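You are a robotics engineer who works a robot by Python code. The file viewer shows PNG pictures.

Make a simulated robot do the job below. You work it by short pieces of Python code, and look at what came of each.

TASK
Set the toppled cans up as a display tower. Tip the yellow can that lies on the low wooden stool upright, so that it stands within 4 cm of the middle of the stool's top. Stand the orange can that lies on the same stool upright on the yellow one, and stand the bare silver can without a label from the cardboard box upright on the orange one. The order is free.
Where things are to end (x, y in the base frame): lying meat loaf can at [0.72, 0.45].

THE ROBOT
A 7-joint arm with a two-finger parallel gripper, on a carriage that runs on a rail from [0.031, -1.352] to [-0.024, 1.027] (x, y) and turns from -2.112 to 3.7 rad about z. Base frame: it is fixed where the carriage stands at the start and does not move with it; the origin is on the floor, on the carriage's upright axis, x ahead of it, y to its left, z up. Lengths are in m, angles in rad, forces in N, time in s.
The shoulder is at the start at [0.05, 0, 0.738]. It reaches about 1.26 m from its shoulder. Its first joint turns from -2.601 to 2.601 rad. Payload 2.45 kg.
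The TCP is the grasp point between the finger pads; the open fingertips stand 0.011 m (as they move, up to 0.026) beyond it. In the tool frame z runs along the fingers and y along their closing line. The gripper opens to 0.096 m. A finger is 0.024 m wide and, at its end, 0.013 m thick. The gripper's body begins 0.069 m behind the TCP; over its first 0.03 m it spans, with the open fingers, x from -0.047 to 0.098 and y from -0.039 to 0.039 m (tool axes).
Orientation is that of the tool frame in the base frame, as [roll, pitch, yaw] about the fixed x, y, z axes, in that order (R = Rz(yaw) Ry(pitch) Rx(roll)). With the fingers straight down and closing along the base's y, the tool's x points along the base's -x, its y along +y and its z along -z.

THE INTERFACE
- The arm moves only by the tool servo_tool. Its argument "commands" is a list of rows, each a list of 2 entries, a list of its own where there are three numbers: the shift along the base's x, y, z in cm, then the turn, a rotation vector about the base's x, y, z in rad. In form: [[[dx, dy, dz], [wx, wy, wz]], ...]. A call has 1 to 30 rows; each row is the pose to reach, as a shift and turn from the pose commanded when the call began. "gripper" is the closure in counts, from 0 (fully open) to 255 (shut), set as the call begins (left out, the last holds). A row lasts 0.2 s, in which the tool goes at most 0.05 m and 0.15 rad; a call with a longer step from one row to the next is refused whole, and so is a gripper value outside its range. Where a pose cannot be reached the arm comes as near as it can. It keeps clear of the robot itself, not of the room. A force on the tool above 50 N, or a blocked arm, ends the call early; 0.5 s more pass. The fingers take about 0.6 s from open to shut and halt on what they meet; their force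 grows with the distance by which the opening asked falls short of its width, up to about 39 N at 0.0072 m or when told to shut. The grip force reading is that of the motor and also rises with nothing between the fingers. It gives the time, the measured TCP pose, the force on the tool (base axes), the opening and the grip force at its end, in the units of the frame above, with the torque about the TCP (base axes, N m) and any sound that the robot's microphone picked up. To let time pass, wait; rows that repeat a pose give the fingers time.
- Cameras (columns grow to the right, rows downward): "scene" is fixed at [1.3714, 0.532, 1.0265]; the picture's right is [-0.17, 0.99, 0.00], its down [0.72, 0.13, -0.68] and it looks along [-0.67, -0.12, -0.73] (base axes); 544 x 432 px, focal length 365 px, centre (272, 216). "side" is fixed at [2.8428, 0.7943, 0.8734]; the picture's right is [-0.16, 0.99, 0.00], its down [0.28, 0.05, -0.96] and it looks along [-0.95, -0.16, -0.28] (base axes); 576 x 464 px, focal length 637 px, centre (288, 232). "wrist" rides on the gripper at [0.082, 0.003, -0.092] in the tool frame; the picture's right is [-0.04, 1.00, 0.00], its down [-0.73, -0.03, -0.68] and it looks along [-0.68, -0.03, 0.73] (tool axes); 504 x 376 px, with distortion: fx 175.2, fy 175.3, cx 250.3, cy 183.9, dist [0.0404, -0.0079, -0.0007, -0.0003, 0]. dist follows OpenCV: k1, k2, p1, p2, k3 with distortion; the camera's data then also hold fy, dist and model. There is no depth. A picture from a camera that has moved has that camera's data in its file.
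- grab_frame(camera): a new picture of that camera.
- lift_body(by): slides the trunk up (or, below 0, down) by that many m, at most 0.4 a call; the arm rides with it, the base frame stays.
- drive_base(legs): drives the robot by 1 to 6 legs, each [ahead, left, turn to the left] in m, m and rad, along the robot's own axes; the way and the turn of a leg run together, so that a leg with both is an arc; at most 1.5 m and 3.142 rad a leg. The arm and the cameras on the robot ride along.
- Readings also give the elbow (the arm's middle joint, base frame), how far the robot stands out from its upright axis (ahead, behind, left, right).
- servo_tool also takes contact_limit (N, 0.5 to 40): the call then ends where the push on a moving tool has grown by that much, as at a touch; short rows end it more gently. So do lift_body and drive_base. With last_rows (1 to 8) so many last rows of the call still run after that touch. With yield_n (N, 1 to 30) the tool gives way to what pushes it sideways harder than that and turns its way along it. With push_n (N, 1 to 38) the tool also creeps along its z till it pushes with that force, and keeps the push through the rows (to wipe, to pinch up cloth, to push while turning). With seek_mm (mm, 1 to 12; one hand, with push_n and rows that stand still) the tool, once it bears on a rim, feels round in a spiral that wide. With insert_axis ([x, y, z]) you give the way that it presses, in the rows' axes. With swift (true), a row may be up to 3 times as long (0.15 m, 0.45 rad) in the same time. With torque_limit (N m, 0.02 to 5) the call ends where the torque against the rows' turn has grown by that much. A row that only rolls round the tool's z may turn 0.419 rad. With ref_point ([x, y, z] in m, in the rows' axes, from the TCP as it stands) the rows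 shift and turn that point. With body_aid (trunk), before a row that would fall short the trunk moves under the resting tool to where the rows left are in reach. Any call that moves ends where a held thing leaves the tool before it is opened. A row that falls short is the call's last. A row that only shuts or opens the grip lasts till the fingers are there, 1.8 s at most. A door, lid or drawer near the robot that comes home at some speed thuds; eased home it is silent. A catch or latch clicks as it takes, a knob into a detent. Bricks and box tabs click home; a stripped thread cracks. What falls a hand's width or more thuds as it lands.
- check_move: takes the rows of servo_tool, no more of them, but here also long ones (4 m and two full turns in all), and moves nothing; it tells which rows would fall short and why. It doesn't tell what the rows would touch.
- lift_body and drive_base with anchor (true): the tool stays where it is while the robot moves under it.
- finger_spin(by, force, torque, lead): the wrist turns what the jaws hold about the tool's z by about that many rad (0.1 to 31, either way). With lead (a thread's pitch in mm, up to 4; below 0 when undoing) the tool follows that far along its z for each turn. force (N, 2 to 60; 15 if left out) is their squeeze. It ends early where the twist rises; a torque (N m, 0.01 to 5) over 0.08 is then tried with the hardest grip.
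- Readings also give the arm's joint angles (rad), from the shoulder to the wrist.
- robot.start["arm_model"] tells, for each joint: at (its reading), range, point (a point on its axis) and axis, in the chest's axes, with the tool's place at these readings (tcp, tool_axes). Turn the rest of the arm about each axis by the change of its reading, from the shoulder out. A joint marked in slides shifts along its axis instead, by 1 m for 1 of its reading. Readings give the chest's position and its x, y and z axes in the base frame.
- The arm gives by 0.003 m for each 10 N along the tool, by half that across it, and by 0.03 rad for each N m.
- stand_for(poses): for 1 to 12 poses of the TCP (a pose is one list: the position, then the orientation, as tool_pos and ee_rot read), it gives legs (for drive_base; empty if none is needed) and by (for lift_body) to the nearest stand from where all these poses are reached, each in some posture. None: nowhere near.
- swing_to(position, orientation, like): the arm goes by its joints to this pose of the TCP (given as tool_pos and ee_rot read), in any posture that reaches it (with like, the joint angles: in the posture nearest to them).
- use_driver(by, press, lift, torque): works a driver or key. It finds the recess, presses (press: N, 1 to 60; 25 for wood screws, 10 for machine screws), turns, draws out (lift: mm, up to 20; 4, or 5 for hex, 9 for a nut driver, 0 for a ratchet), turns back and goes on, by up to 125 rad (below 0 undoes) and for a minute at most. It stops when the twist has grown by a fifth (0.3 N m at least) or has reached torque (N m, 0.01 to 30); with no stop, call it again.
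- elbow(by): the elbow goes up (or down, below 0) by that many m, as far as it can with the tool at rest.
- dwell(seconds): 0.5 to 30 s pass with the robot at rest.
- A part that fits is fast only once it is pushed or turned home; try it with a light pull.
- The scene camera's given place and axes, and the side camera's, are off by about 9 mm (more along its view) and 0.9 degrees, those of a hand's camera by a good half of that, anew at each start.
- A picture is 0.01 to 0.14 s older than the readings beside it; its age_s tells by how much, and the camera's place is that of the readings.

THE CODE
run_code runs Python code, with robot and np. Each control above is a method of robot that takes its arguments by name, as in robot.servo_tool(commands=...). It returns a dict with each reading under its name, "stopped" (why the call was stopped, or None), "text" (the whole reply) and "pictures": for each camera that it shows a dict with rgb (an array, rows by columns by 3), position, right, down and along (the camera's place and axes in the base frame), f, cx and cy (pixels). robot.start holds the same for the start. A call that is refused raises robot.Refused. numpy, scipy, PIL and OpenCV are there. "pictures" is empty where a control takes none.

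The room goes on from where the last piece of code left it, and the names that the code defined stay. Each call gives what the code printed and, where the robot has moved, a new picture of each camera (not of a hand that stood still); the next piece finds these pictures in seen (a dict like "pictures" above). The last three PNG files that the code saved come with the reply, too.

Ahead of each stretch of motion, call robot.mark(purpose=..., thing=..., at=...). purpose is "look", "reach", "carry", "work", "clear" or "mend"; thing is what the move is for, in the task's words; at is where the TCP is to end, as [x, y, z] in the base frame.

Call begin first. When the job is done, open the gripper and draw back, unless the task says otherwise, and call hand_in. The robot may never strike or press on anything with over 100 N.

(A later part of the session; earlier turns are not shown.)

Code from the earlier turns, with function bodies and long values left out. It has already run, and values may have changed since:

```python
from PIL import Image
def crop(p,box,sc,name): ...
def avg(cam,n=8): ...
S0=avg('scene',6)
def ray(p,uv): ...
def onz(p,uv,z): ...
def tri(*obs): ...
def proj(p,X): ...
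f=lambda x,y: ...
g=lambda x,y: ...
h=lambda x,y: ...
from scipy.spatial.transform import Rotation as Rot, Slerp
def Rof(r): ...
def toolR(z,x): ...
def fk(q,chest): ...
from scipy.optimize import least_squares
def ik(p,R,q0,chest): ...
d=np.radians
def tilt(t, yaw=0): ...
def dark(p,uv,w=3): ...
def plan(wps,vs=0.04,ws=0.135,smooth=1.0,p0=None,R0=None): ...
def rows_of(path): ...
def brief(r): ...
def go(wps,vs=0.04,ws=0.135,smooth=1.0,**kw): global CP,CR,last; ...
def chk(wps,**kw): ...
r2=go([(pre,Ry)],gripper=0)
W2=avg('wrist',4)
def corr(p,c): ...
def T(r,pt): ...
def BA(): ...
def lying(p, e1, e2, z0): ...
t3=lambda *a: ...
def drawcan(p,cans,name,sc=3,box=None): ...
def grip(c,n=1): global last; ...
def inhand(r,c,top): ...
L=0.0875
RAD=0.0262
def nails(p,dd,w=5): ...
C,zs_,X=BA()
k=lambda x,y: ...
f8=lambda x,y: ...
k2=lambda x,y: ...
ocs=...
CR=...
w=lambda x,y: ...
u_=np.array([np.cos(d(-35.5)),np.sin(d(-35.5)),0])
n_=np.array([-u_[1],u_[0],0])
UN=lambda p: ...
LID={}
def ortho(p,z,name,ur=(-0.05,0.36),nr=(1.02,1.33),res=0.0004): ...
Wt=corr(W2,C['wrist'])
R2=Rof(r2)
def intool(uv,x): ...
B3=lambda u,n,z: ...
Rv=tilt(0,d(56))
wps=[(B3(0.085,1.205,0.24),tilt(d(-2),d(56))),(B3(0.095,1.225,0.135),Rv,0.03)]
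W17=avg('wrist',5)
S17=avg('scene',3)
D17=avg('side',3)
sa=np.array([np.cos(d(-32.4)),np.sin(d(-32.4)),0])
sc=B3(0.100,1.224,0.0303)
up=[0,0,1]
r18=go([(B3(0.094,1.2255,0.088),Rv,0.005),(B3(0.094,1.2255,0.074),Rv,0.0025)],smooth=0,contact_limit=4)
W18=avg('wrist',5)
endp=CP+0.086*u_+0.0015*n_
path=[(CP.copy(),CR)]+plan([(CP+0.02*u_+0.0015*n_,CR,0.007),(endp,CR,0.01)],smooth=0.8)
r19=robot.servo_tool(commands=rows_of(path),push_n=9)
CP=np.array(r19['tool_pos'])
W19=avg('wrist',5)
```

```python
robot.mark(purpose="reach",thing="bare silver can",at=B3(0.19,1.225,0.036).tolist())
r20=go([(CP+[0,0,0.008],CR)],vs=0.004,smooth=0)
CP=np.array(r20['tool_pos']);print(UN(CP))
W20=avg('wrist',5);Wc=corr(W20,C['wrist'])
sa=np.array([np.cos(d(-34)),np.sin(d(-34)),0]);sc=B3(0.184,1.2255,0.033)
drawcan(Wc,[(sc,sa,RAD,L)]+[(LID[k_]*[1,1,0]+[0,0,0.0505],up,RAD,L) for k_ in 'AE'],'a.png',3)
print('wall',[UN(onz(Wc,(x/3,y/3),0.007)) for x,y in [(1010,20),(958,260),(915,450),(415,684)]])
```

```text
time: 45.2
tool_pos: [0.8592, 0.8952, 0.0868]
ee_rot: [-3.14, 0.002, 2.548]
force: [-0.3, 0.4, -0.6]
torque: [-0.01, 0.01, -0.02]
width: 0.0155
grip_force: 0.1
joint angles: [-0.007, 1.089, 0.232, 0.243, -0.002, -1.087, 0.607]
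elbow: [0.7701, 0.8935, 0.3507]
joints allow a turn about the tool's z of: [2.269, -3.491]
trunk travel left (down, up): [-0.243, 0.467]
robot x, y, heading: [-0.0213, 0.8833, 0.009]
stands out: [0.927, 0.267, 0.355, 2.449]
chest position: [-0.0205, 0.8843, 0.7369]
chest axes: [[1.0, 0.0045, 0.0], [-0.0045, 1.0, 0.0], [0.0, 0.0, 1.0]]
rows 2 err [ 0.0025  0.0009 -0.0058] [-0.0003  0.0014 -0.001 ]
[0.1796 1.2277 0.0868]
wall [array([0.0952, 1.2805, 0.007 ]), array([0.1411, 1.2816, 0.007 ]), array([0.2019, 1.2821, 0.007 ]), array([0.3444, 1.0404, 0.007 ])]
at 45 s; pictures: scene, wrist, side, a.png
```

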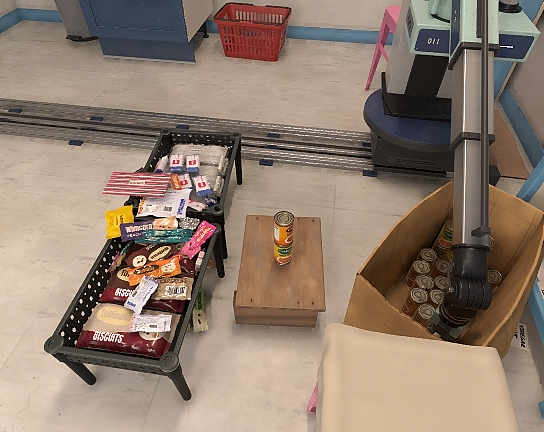

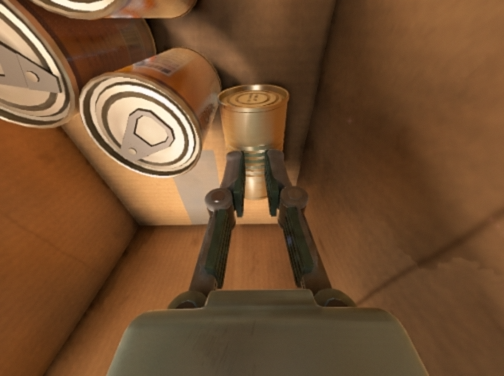

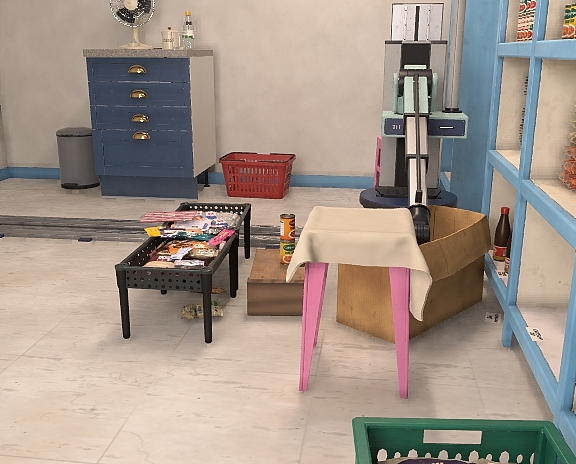

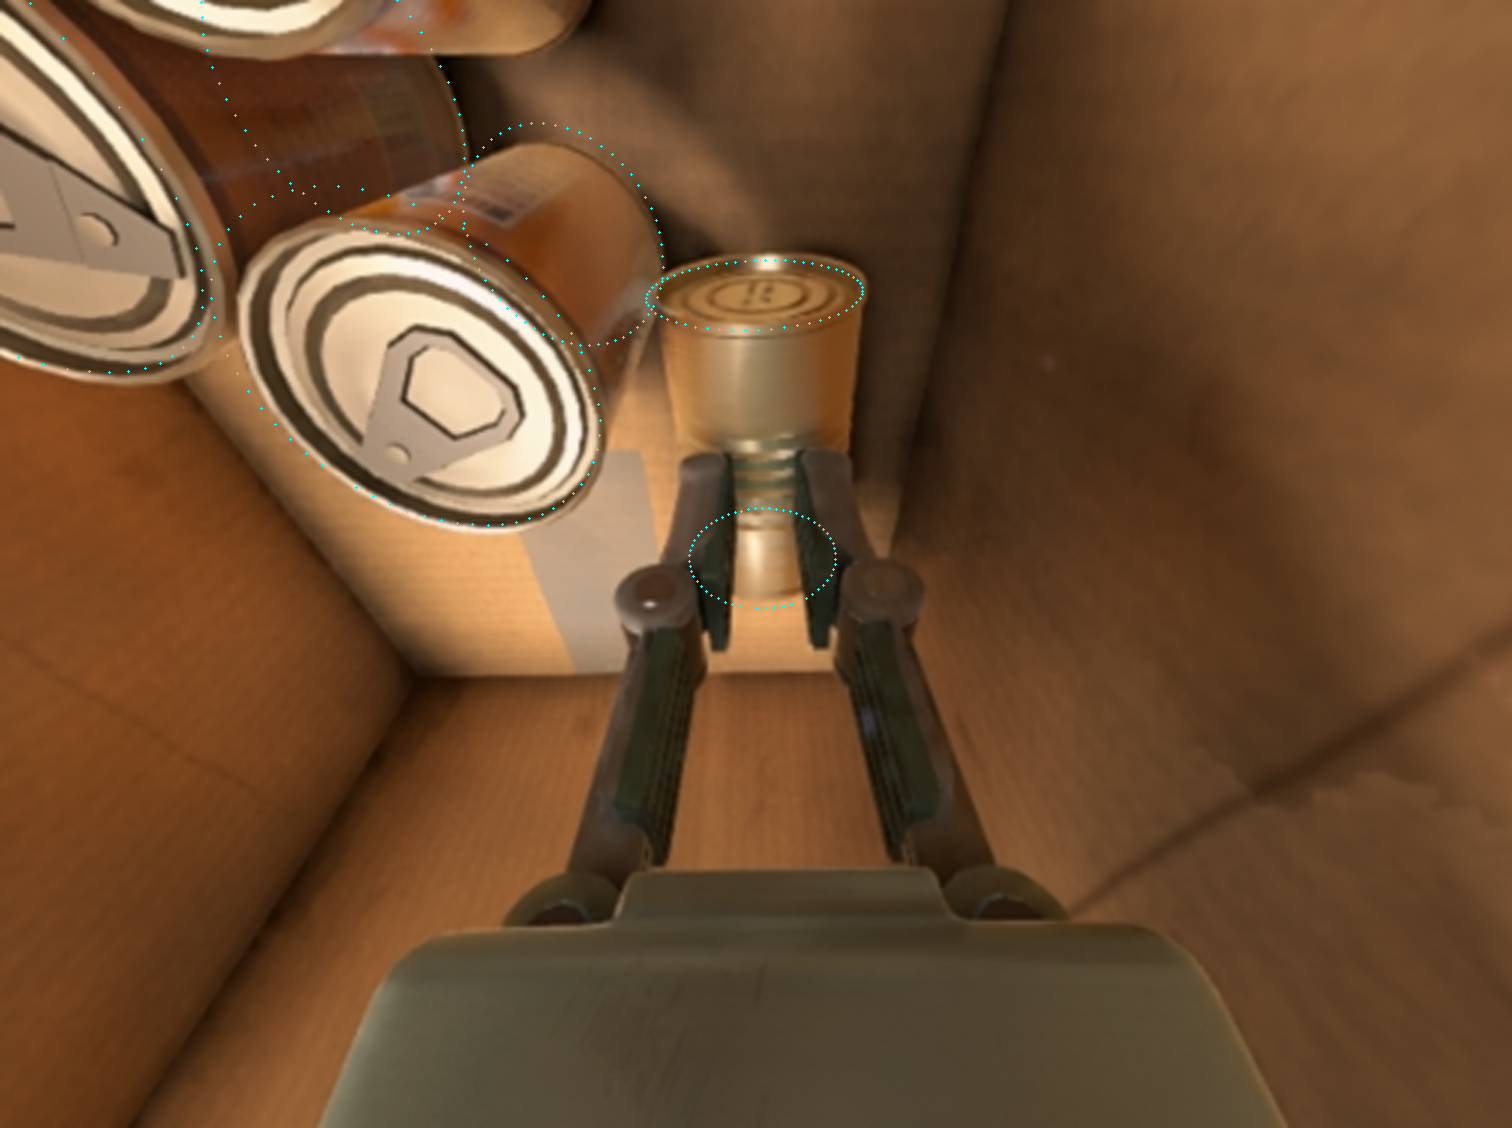

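```python
gs=B3(0.191,1.226,0.036)
robot.mark(purpose="reach",thing="bare silver can",at=gs.tolist())
r21=go([(B3(0.191,1.226,0.0875),CR,0.003),(gs,CR,0.005)],smooth=0.5,gripper=85,contact_limit=5)
print(UN(np.array(r21['tool_pos'])))
W21=avg('wrist',5);Wc=corr(W21,C['wrist'])
sc=B3(0.1835,1.2265,0.033)
drawcan(Wc,[(sc,sa,RAD,L)],'a.png',3)
```

```text
time: 48.8
tool_pos: [0.8652, 0.8857, 0.0375]
ee_rot: [-3.139, 0.002, 2.548]
force: [0.0, 0.7, -0.4]
torque: [0.01, 0.02, 0.01]
width: 0.0644
grip_force: 0.1
joint angles: [0.002, 1.045, 0.248, 0.258, -0.002, -1.045, 0.597]
elbow: [0.779, 0.8881, 0.3059]
joints allow a turn about the tool's z of: [2.269, -3.491]
trunk travel left (down, up): [-0.243, 0.467]
robot x, y, heading: [-0.0213, 0.8834, 0.009]
stands out: [0.934, 0.267, 0.355, 2.449]
chest position: [-0.0205, 0.8844, 0.737]
chest axes: [[1.0, 0.0046, 0.0], [-0.0046, 1.0, 0.0], [0.0, 0.0, 1.0]]
rows 16 err [-0.0022 -0.0015  0.0015] [-0.0011  0.0019 -0.001 ]
[0.19   1.2235 0.0375]
at 49 s; pictures: scene, wrist, side, a.png
```

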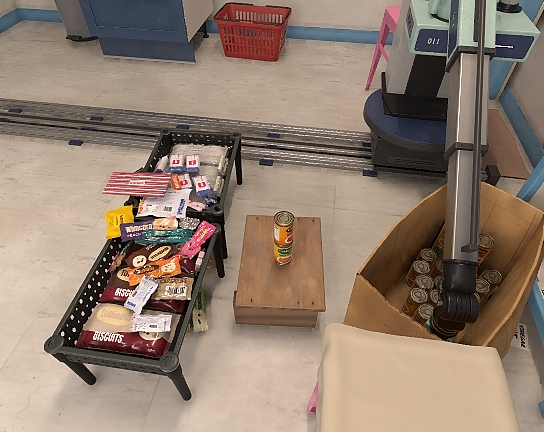

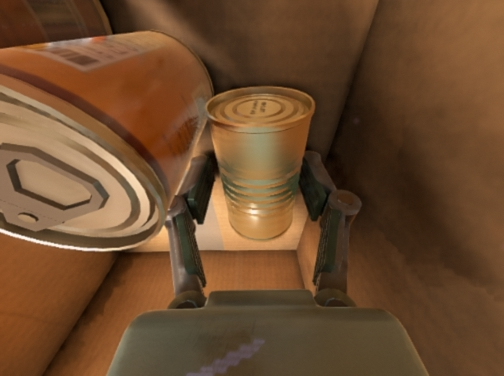

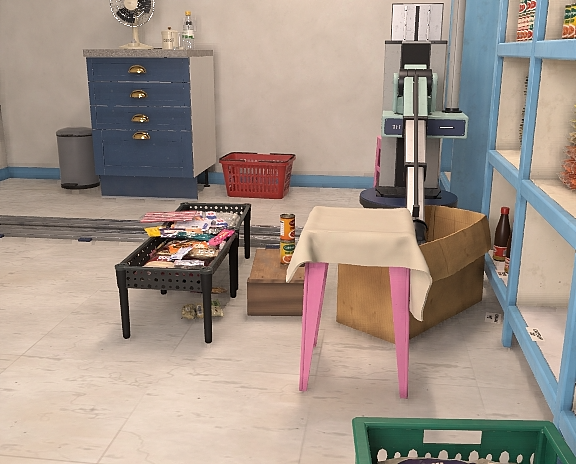

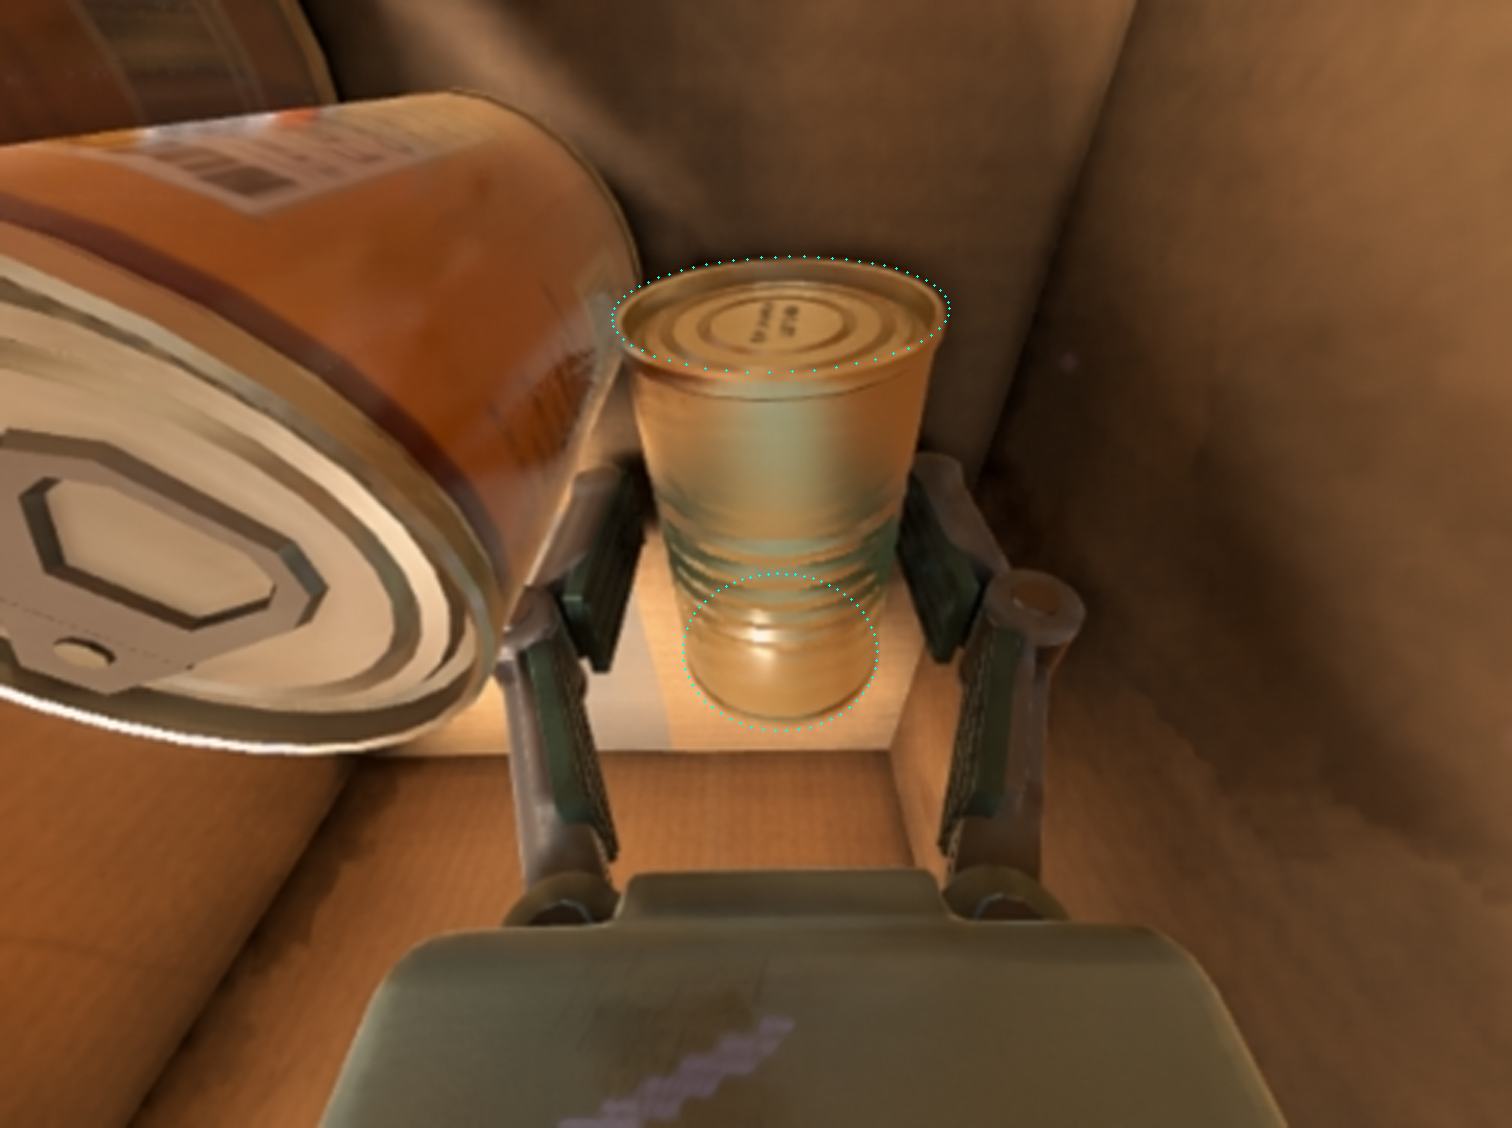

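```python
r22=go([(CP+0.0025*n_+[0,0,-0.001],CR)],smooth=0,gripper=255)
W22=avg('wrist',5);Wc=corr(W22,C['wrist'])
drawcan(Wc,[(sc,sa,RAD,L)],'a.png',3)
os_,ts=inhand(r22,sc,sa);print(os_,ts,UN(np.array(r22['tool_pos'])))
Rz_=tilt(d(-90),d(28));print(Rz_@ts)
tgt=np.array([0.7203,0.4535,0.140+2.5*L]);pz=tgt-Rz_@os_;print(pz)
wps=[(B3(0.193,1.229,0.075),CR,0.02),(B3(0.193,1.226,0.15),CR,0.035),(B3(0.18,1.17,0.38),tilt(d(-5),d(52))),([0.755,0.64,0.43],tilt(d(-45),d(36))),(pz+[0,0.02,0.04],tilt(d(-84),d(29))),(pz+[0,0,0.018],Rz_,0.02)]
path=plan(wps,vs=0.045);print(len(path));chk(wps,vs=0.045)
ch=np.array(r22['chest position']);q=np.array(r22['joint angles'])
for p,R in path:
    q=ik(p,R,q,ch);print(UN(p+R@(os_-ts*L/2)),'cam',UN(p+R@[0.098,0,-0.075]),'wr',UN(p-0.2166*R[:,2]),q[4:])
```

```text
time: 49.8
tool_pos: [0.8678, 0.8883, 0.0362]
ee_rot: [-3.139, 0.002, 2.548]
force: [-1.0, -1.0, 3.3]
torque: [-0.01, -0.02, -0.04]
width: 0.0521
grip_force: 38.9
joint angles: [0.0, 1.047, 0.25, 0.26, -0.003, -1.045, 0.602]
elbow: [0.783, 0.889, 0.3012]
joints allow a turn about the tool's z of: [2.269, -3.491]
trunk travel left (down, up): [-0.243, 0.467]
robot x, y, heading: [-0.0213, 0.8834, 0.009]
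stands out: [0.936, 0.267, 0.355, 2.449]
chest position: [-0.0206, 0.8844, 0.737]
chest axes: [[1.0, 0.0047, 0.0002], [-0.0047, 1.0, 0.0], [-0.0002, 0.0, 1.0]]
rows 1 err [-0.0011 -0.0009  0.0012] [-0.0011  0.0019 -0.001 ]
[0.0072 0.     0.0032] [-1.      0.0002  0.002 ] [0.1907 1.2271 0.0362]
[ 0.0011 -0.0017  1.    ]
[0.7188 0.4563 0.3659]
24
every row is in reach
[0.1403 1.2272 0.0366] cam [0.0931 1.226  0.1145] wr [0.1906 1.2287 0.2564] [-0.0024 -1.0486  0.5998]
[0.1411 1.2274 0.0509] cam [0.0938 1.2261 0.1289] wr [0.1913 1.2289 0.2708] [-0.0024 -1.0619  0.5995]
[0.1418 1.2272 0.0741] cam [0.0945 1.226  0.152 ] wr [0.1921 1.2287 0.2939] [-0.0023 -1.0835  0.5988]
[0.1421 1.2263 0.1042] cam [0.0948 1.2251 0.1822] wr [0.1923 1.2278 0.3241] [-0.0023 -1.1118  0.5976]
[0.1418 1.2237 0.1396] cam [0.0943 1.2226 0.2175] wr [0.1915 1.2251 0.3596] [-0.0038 -1.1435  0.5981]
[0.1403 1.2171 0.1787] cam [0.092  1.2163 0.2561] wr [0.1878 1.2181 0.3992] [-0.01   -1.1725  0.6042]
[0.1379 1.2074 0.221 ] cam [0.0885 1.2073 0.2976] wr [0.1821 1.2078 0.4421] [-0.0196 -1.2011  0.6142]
[0.1356 1.1976 0.263 ] cam [0.0849 1.1982 0.3388] wr [0.1763 1.1975 0.4848] [-0.0291 -1.2315  0.6233]
[0.1333 1.1879 0.305 ] cam [0.0815 1.1891 0.38  ] wr [0.1705 1.1872 0.5274] [-0.0384 -1.2643  0.6315]
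[0.1316 1.177  0.3453] cam [0.0783 1.1791 0.4192] wr [0.1643 1.1761 0.5684] [-0.0511 -1.2943  0.6405]
[0.1359 1.1557 0.3698] cam [0.0781 1.1601 0.4402] wr [0.1543 1.1563 0.5946] [-0.0982 -1.2758  0.6658]
[0.1474 1.123  0.3763] cam [0.0824 1.1315 0.4397] wr [0.1408 1.1279 0.6017] [-0.1861 -1.2013  0.7149]
[0.1612 1.0876 0.3793] cam [0.0895 1.1007 0.4341] wr [0.1276 1.0985 0.602 ] [-0.2885 -1.1142  0.7791]
[0.1756 1.052  0.3826] cam [0.0986 1.0697 0.428 ] wr [0.116  1.0701 0.5994] [-0.4002 -1.0275  0.8568]
[0.1908 1.0161 0.3863] cam [0.1098 1.0384 0.4217] wr [0.1064 1.0423 0.5938] [-0.5243 -0.943   0.9516]
[0.207  0.9803 0.3886] cam [0.1233 1.007  0.4132] wr [0.0992 1.0161 0.5835] [-0.6701 -0.8611  1.0685]
[0.2241 0.9473 0.385 ] cam [0.139  0.9775 0.3982] wr [0.0949 0.994  0.5639] [-0.8502 -0.7848  1.2124]
[0.242  0.9162 0.3771] cam [0.1568 0.9486 0.3785] wr [0.0936 0.9742 0.5366] [-1.0712 -0.724   1.3926]
[0.2603 0.8848 0.3697] cam [0.1764 0.9189 0.3593] wr [0.0953 0.9537 0.5072] [-1.32   -0.6916  1.6044]
[0.2791 0.8529 0.3631] cam [0.198  0.8881 0.3408] wr [0.1005 0.9318 0.4759] [-1.581  -0.694   1.8318]
[0.2972 0.8226 0.3566] cam [0.2201 0.8582 0.3235] wr [0.1087 0.9103 0.444 ] [-1.8176 -0.7302  2.0393]
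[0.3118 0.8008 0.3466] cam [0.2387 0.8362 0.3053] wr [0.1179 0.8947 0.4131] [-1.9861 -0.7837  2.1876]
[0.3203 0.7906 0.3366] cam [0.2496 0.8256 0.2908] wr [0.1242 0.8877 0.3913] [-2.0706 -0.8242  2.2624]
[0.323  0.7875 0.333 ] cam [0.2531 0.8224 0.2859] wr [0.1264 0.8856 0.3839] [-2.0956 -0.8383  2.2844]
at 50 s; pictures: scene, wrist, side, a.png
```

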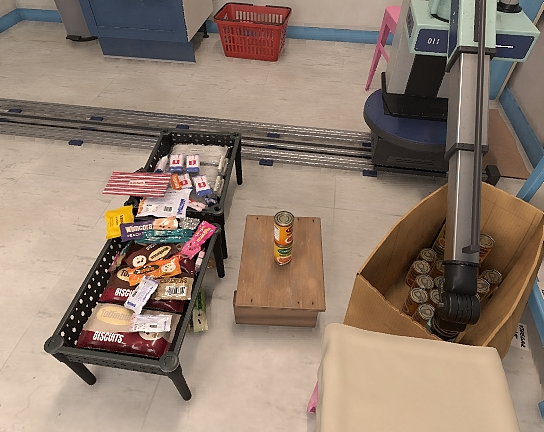

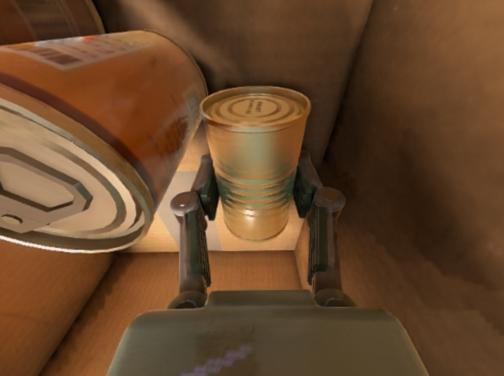

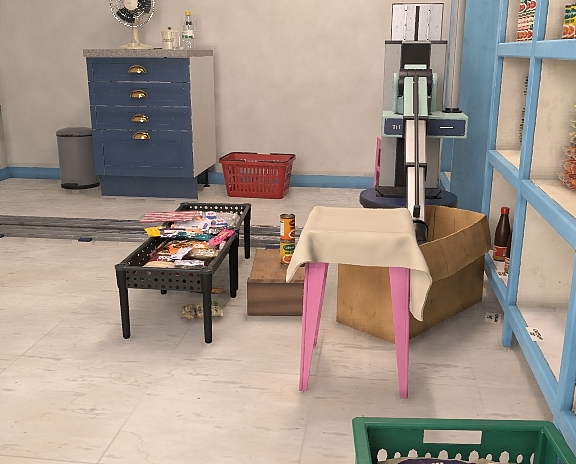

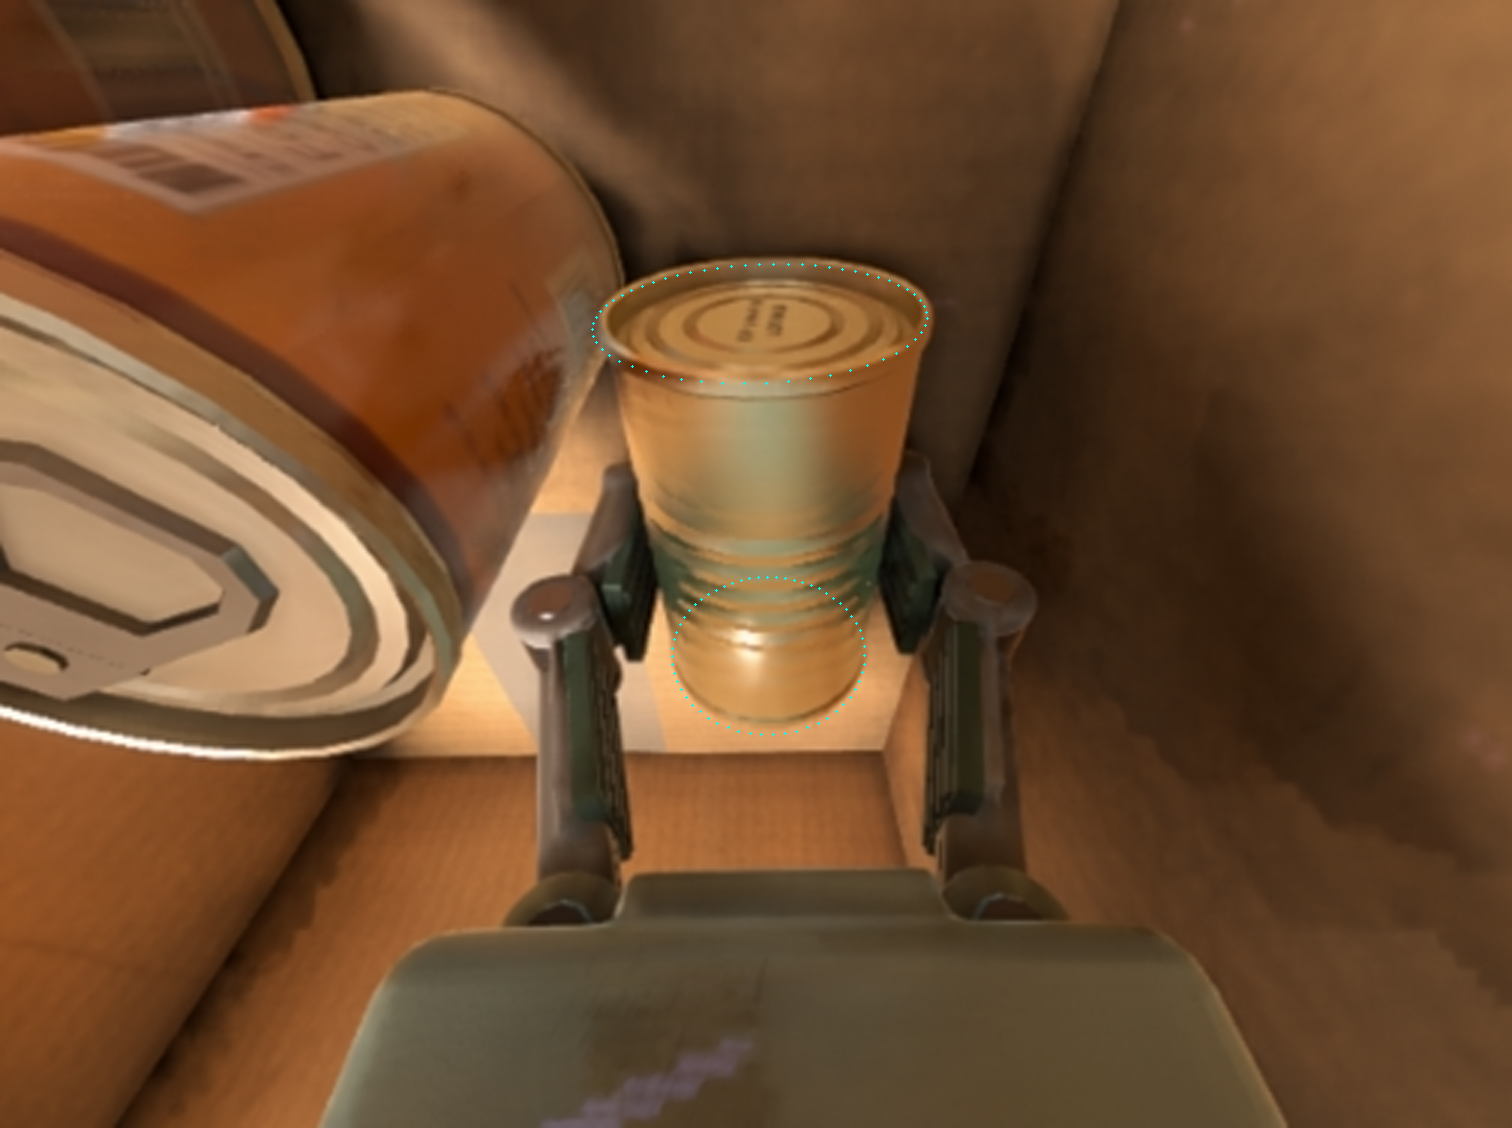

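```python
wps[0]=(B3(0.195,1.230,0.075),CR,0.02);wps[1]=(B3(0.195,1.228,0.15),CR,0.035)
robot.mark(purpose="carry",thing="bare silver can",at=pz.tolist())
r23=go(wps,vs=0.043,ws=0.115)
W23=avg('wrist',5);S23=avg('scene',4);D23=avg('side',4)
cc=[(T(r23,os_),Rof(r23)@ts,RAD,L),(ocs,[0,0,1],RAD,L)];print(cc)
drawcan(corr(W23,C['wrist']),cc,'a.png',3)
crop(S23,(255,170,325,275),10,'b.png')
crop(D23,(265,170,325,270),10,'c.png')
```

```text
time: 55.6
tool_pos: [0.7191, 0.456, 0.3841]
ee_rot: [-2.796, 1.566, 2.408]
force: [-0.1, -0.1, -1.3]
torque: [0.01, 0.02, 0.02]
width: 0.0521
grip_force: 38.0
joint angles: [0.389, 1.063, 0.129, 0.136, -2.094, -0.833, 2.281]
elbow: [0.5345, 0.6792, 0.4346]
joints allow a turn about the tool's z of: [0.698, -5.236]
trunk travel left (down, up): [-0.243, 0.467]
robot x, y, heading: [-0.0213, 0.8834, 0.009]
stands out: [0.782, 0.267, 0.355, 2.449]
chest position: [-0.0204, 0.8843, 0.737]
chest axes: [[1.0, 0.0046, -0.0001], [-0.0046, 1.0, 0.0001], [0.0001, -0.0001, 1.0]]
rows 26 err [ 0.0003 -0.0003  0.0002] [0.0032 0.0036 0.0029]
[(array([0.7206, 0.4532, 0.3769]), array([ 0.0047, -0.0049,  1.    ]), 0.0262, 0.0875), (array([0.7202, 0.4536, 0.2707]), [0, 0, 1], 0.0262, 0.0875)]
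Traceback (most recent call last):
  File "code29", line 7, in <module>
    drawcan(corr(W23,C['wrist']),cc,'a.png',3)
    ~~~~~~~^^^^^^^^^^^^^^^^^^^^^^^^^^^^^^^^^^^
  File "code8", line 73, in drawcan
    for q in proj(p,c+sg*a*L/2+r*(np.cos(th)*u+np.sin(th)*v))*sc: cv2.circle(im,(int(q[0]),int(q[1])),1,(0,255,255),-1)
                                                                  ~~~~~~~~~~^^^^^^^^^^^^^^^^^^^^^^^^^^^^^^^^^^^^^^^^^^^
cv2.error: OpenCV(4.12.0) :-1: error: (-5:Bad argument) in function 'circle'
> Overload resolution failed:
>  - Can't parse 'center'. Sequence item with index 1 has a wrong type
>  - Can't parse 'center'. Sequence item with index 1 has a wrong type
at 56 s; pictures: scene, wrist, side
```

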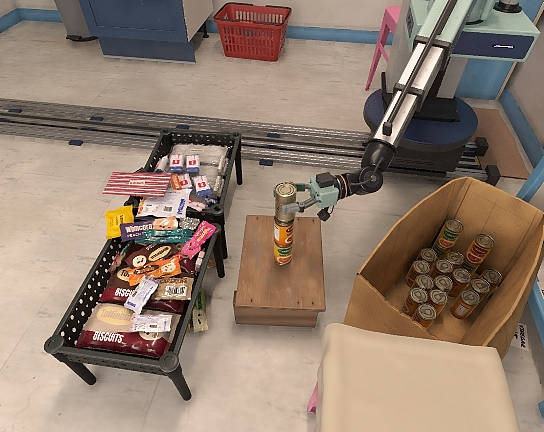

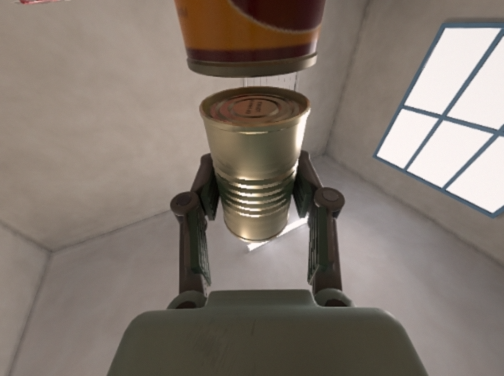

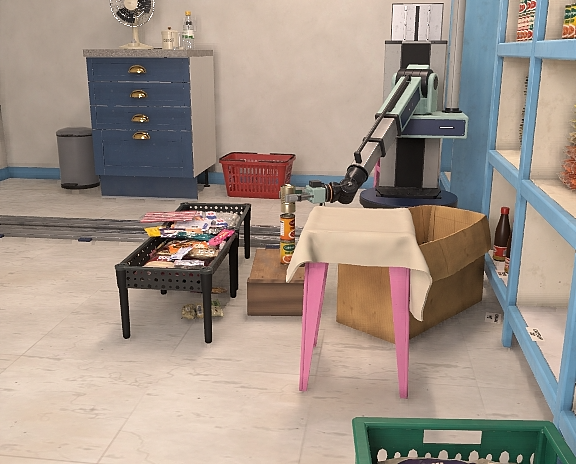

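```python
crop(W23,(165,0,345,150),7,'a.png')
crop(S23,(255,170,325,275),10,'b.png')
crop(D23,(265,170,325,270),10,'c.png')
```

```text
at 56 s; pictures: a.png, b.png, c.png
```

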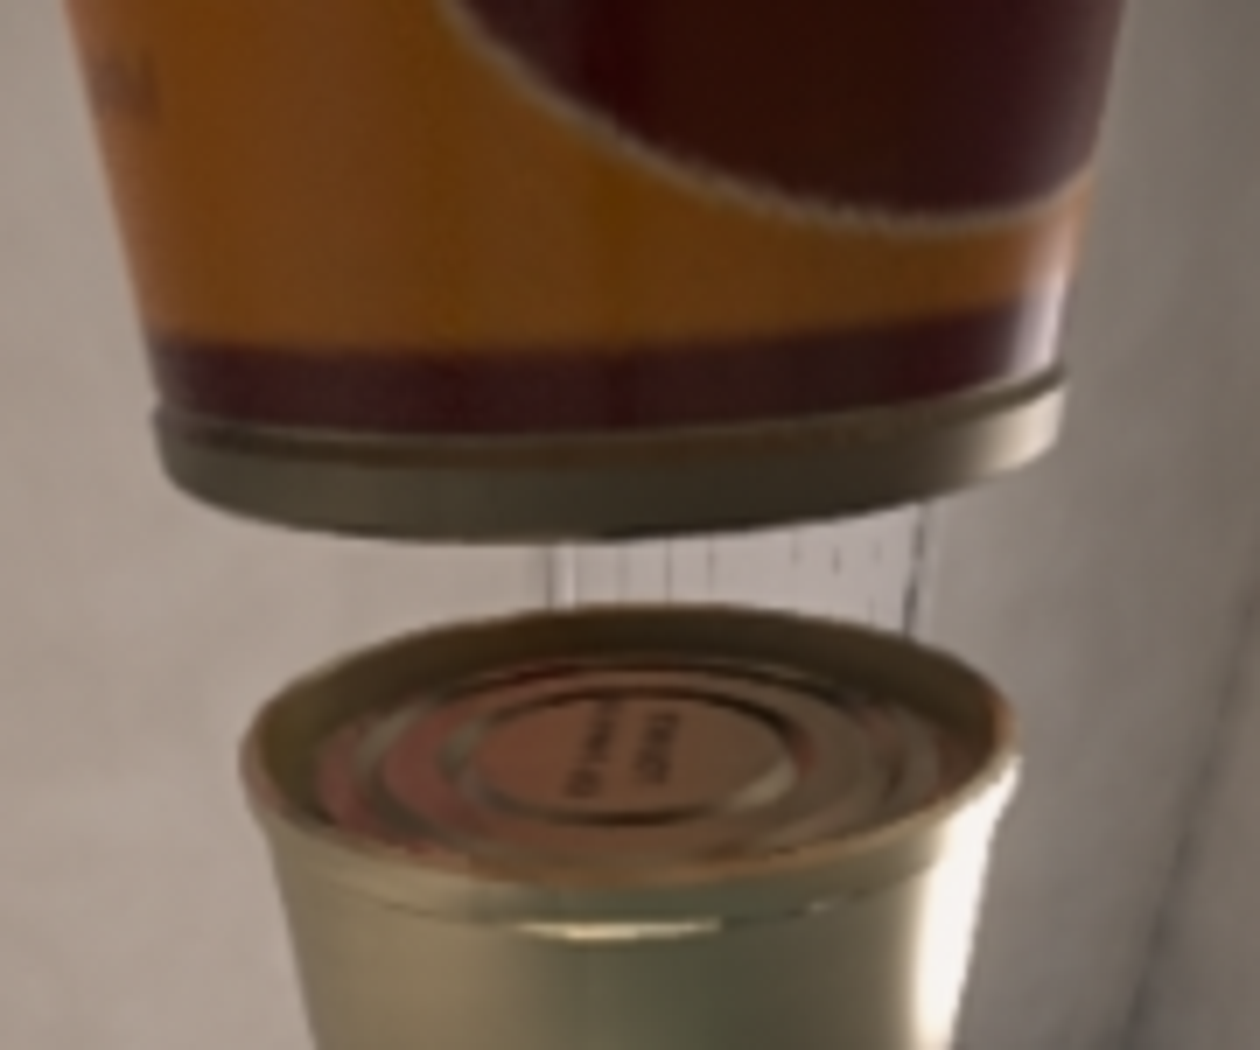

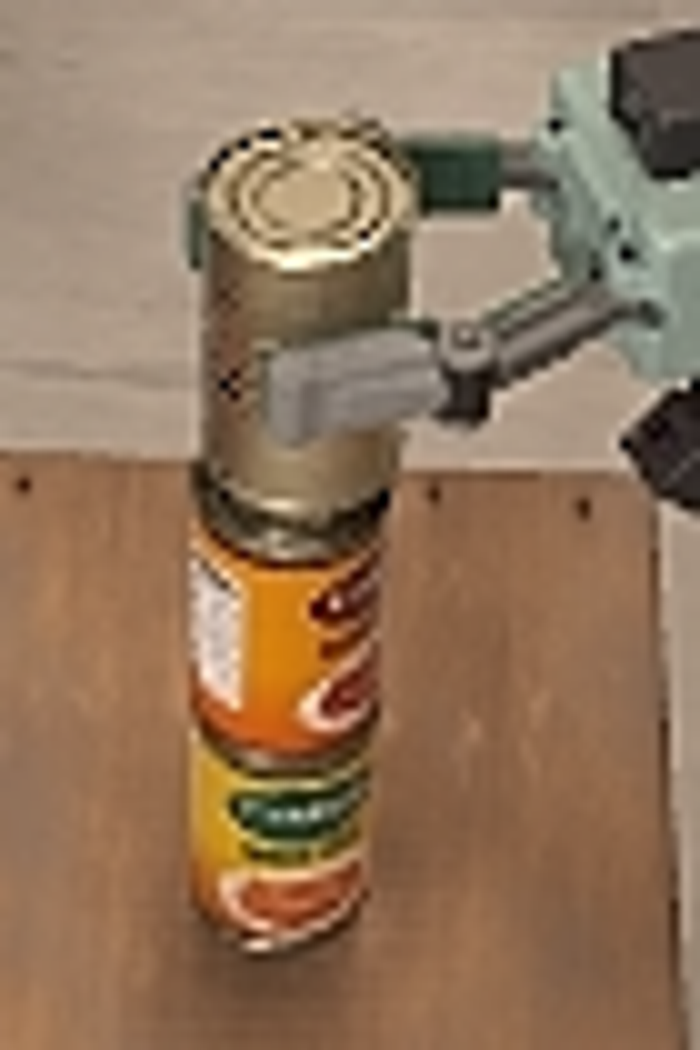

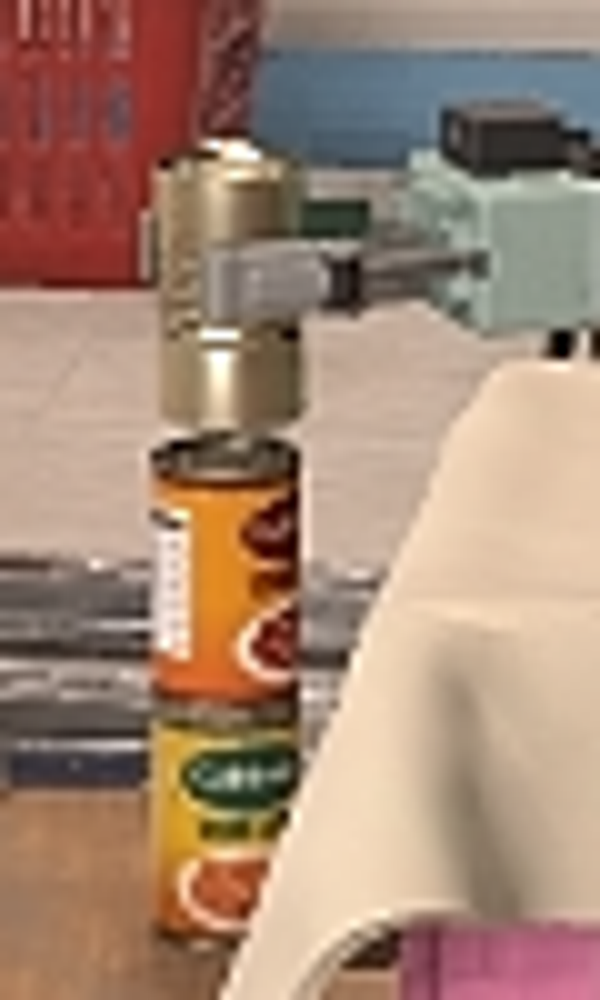

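```python
Wc=corr(W23,C['wrist']);m=lambda x,y:(165+x/7,y/7)
def rim(p,pts,c0,r=0.0265):
    th=np.linspace(0,2*np.pi,4000)
    ring=np.stack([np.cos(th),np.sin(th),0*th],1)*r
    def res(c):
        q=proj(p,c+ring);cen=q.mean(0);out=[]
        for u in pts:
            i=np.argmin(np.linalg.norm(q-u,axis=1));t=q[(i+1)%3999]-q[i-1 if i else 3998];t/=np.linalg.norm(t);out.append(t[0]*(u[1]-q[i,1])-t[1]*(u[0]-q[i,0]))
        return np.array(out)
    so=least_squares(res,c0,diff_step=1e-5);return so.x,so.fun
a,fa=rim(Wc,[m(*p) for p in [(161,462),(200,498),(300,526),(530,544),(800,526),(980,484),(1040,455),(1059,425)]],np.array([0.72,0.4535,0.315]))
b,fb=rim(Wc,[m(*p) for p in [(240,765),(290,690),(430,630),(650,604),(850,622),(970,670),(1019,740),(620,877)]],np.array([0.72,0.4535,0.333]))
print(a,fa);print(b,fb);print(a-b)
```

```text
[0.7204 0.4518 0.3162] [-0.4114  1.0231  0.1129 -0.7808 -0.8446  0.01    0.5489 -0.1325]
[0.721  0.4524 0.3317] [ 0.0988  0.4787 -0.6254 -0.7634 -0.4023  0.728  -0.0574 -0.4003]
[-0.0006 -0.0006 -0.0155]
at 56 s; pictures: none, as the robot has not moved
```

```python
Rf=Rot.from_rotvec([-0.003,-0.003,0]).as_matrix()@CR
dxy=np.array([-0.0009,-0.0009,0])
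robot.mark(purpose="carry",thing="bare silver can",at=(pz+dxy).tolist())
r24=go([(CP+dxy+[0,0,-0.010],Rf,0.0035),(CP+dxy+[0,0,-0.023],Rf)],vs=0.0018,smooth=0,contact_limit=2.5)
print(T(r24,os_))
W24=avg('wrist',3);S24=avg('scene',3);D24=avg('side',3)
crop(W24,(165,0,345,250),4,'a.png')
crop(S24,(255,170,325,275),10,'b.png')
crop(D24,(265,170,325,270),10,'c.png')
```

```text
time: 57.9
tool_pos: [0.7164, 0.4548, 0.3685]
ee_rot: [-2.526, 1.565, 2.678]
force: [0.6, -0.4, 0.3]
torque: [-0.03, -0.02, 0.01]
width: 0.0521
grip_force: 38.7
joint angles: [0.393, 1.044, 0.133, 0.14, -2.114, -0.84, 2.306]
elbow: [0.5315, 0.6755, 0.4212]
joints allow a turn about the tool's z of: [0.698, -5.236]
trunk travel left (down, up): [-0.243, 0.467]
robot x, y, heading: [-0.0213, 0.8834, 0.009]
stands out: [0.781, 0.267, 0.355, 2.449]
chest position: [-0.0205, 0.8844, 0.7369]
chest axes: [[1.0, 0.0046, 0.0], [-0.0046, 1.0, 0.0], [0.0, 0.0, 1.0]]
stopped in row 9: the force on the tool changed by as much as was asked; the commanded pose now lies on the row's line, as far along as the tool got
rows 11 err [-0.0015 -0.0006  0.0076] [0.0056 0.0082 0.0029]
[0.7179 0.452  0.3613]
at 58 s; pictures: scene, wrist, side, a.png, b.png, c.png
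```

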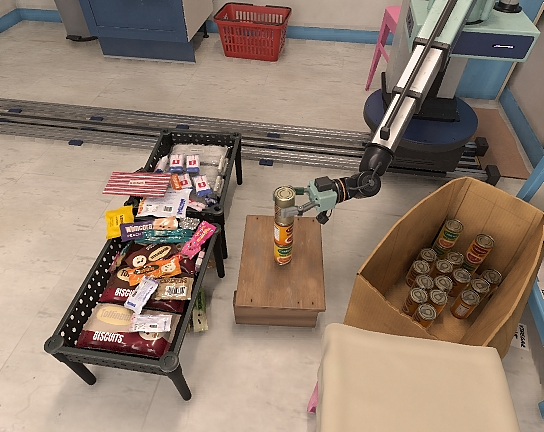

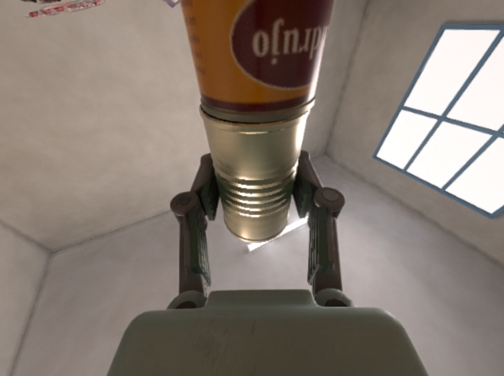

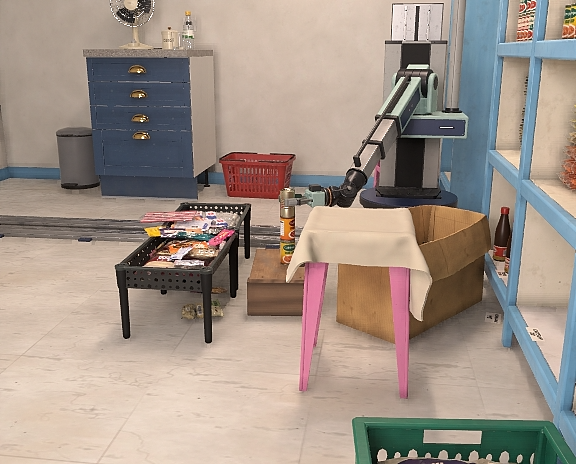

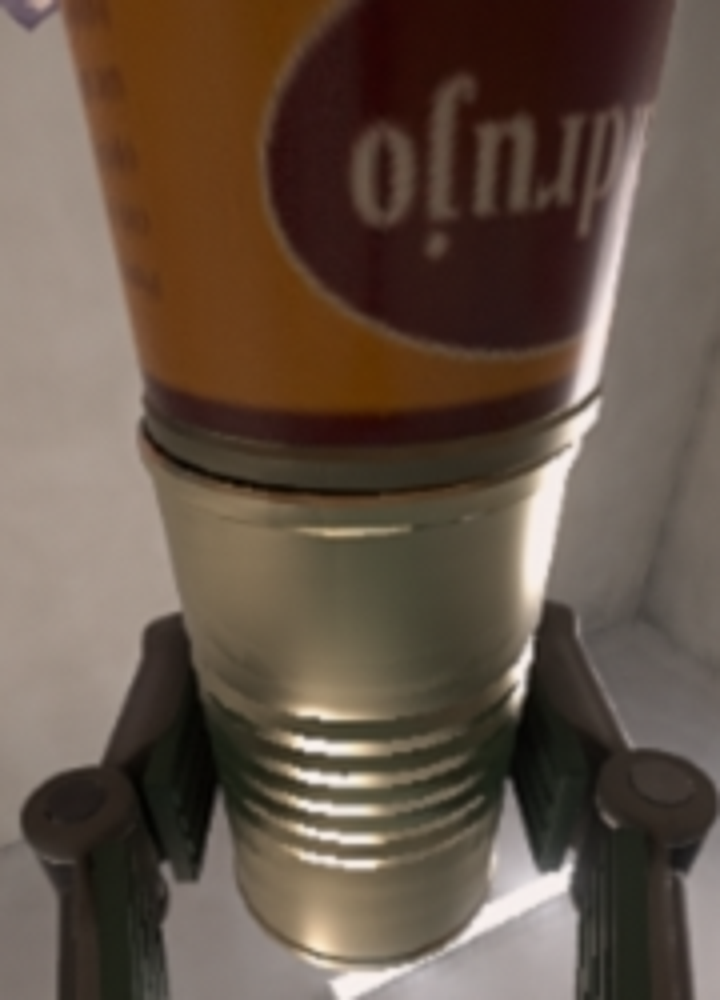

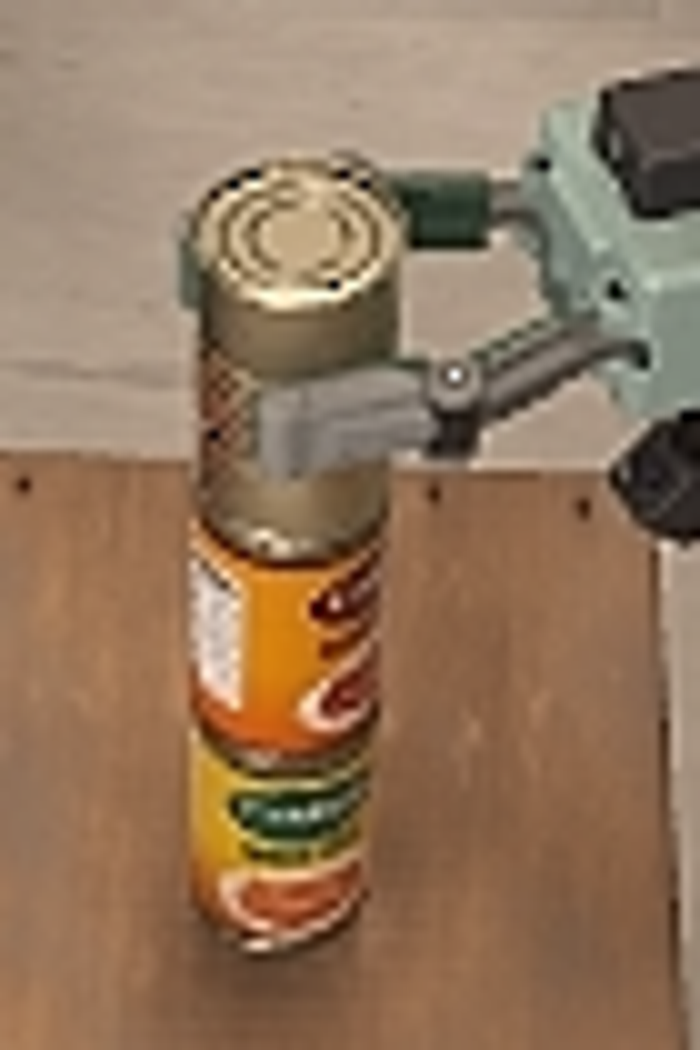

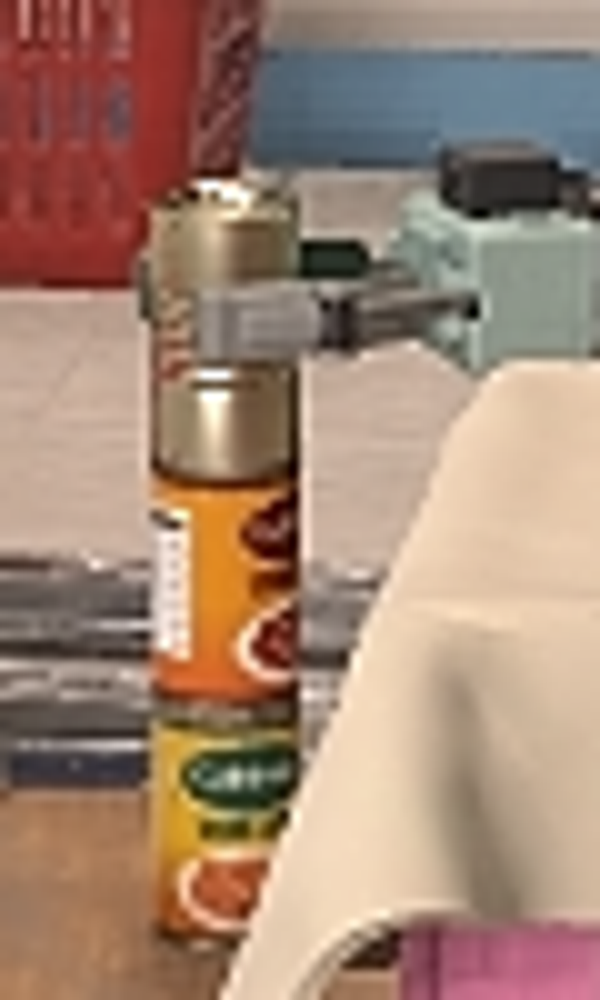

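```python
b1=CP-0.06*CR[:,2]+[0,0,0.015];b2=CP-0.14*CR[:,2]+[0,0,0.12]
wps=[(b1,CR,0.018),(b2,CR,0.035)];chk(wps)
robot.mark(purpose="clear",thing="bare silver can",at=b2.tolist())
r25=grip(0)
if r25['width']>0.09:
    r26=go(wps)
S26=avg('scene',5);D26=avg('side',5);W26=avg('wrist',3)
crop(S26,(230,160,340,330),6,'a.png')
crop(D26,(255,165,335,290),8,'b.png')
df=np.abs(S26['rgb']-S0['rgb']).mean(2)
Image.fromarray(np.clip(df*5,0,255).astype(np.uint8)).resize((1088,864)).save('c.png')
```

```text
every row is in reach
time: 58.8
tool_pos: [0.7165, 0.4548, 0.3685]
ee_rot: [-2.933, 1.567, 2.27]
force: [-0.1, 0.0, -0.5]
mean force: [0.12, -0.15, 0.09]
torque: [-0.01, -0.01, 0.01]
width: 0.0961
grip_force: 0.0
joint angles: [0.393, 1.044, 0.133, 0.14, -2.114, -0.84, 2.307]
elbow: [0.5315, 0.6755, 0.4212]
joints allow a turn about the tool's z of: [0.698, -5.236]
trunk travel left (down, up): [-0.243, 0.467]
robot x, y, heading: [-0.0213, 0.8834, 0.009]
stands out: [0.794, 0.267, 0.355, 2.449]
chest position: [-0.0205, 0.8844, 0.737]
chest axes: [[1.0, 0.0046, 0.0], [-0.0046, 1.0, 0.0], [0.0, 0.0, 1.0]]
time: 61.2
tool_pos: [0.6497, 0.5802, 0.4896]
ee_rot: [-2.981, 1.565, 2.222]
force: [-0.4, 0.9, -0.2]
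torque: [-0.01, 0.0, 0.01]
width: 0.0961
grip_force: 0.0
joint angles: [0.222, 1.134, 0.059, 0.066, -1.915, -0.937, 2.119]
elbow: [0.459, 0.7902, 0.5264]
joints allow a turn about the tool's z of: [0.873, -5.061]
trunk travel left (down, up): [-0.243, 0.467]
robot x, y, heading: [-0.0213, 0.8834, 0.009]
stands out: [0.728, 0.267, 0.355, 2.449]
chest position: [-0.0205, 0.8844, 0.737]
chest axes: [[1.0, 0.0046, 0.0], [-0.0046, 1.0, 0.0], [0.0, 0.0, 1.0]]
rows 10 err [-0.0006  0.002   0.0004] [ 0.002  -0.0017 -0.001 ]
at 61 s; pictures: scene, wrist, side, a.png, b.png, c.png
```

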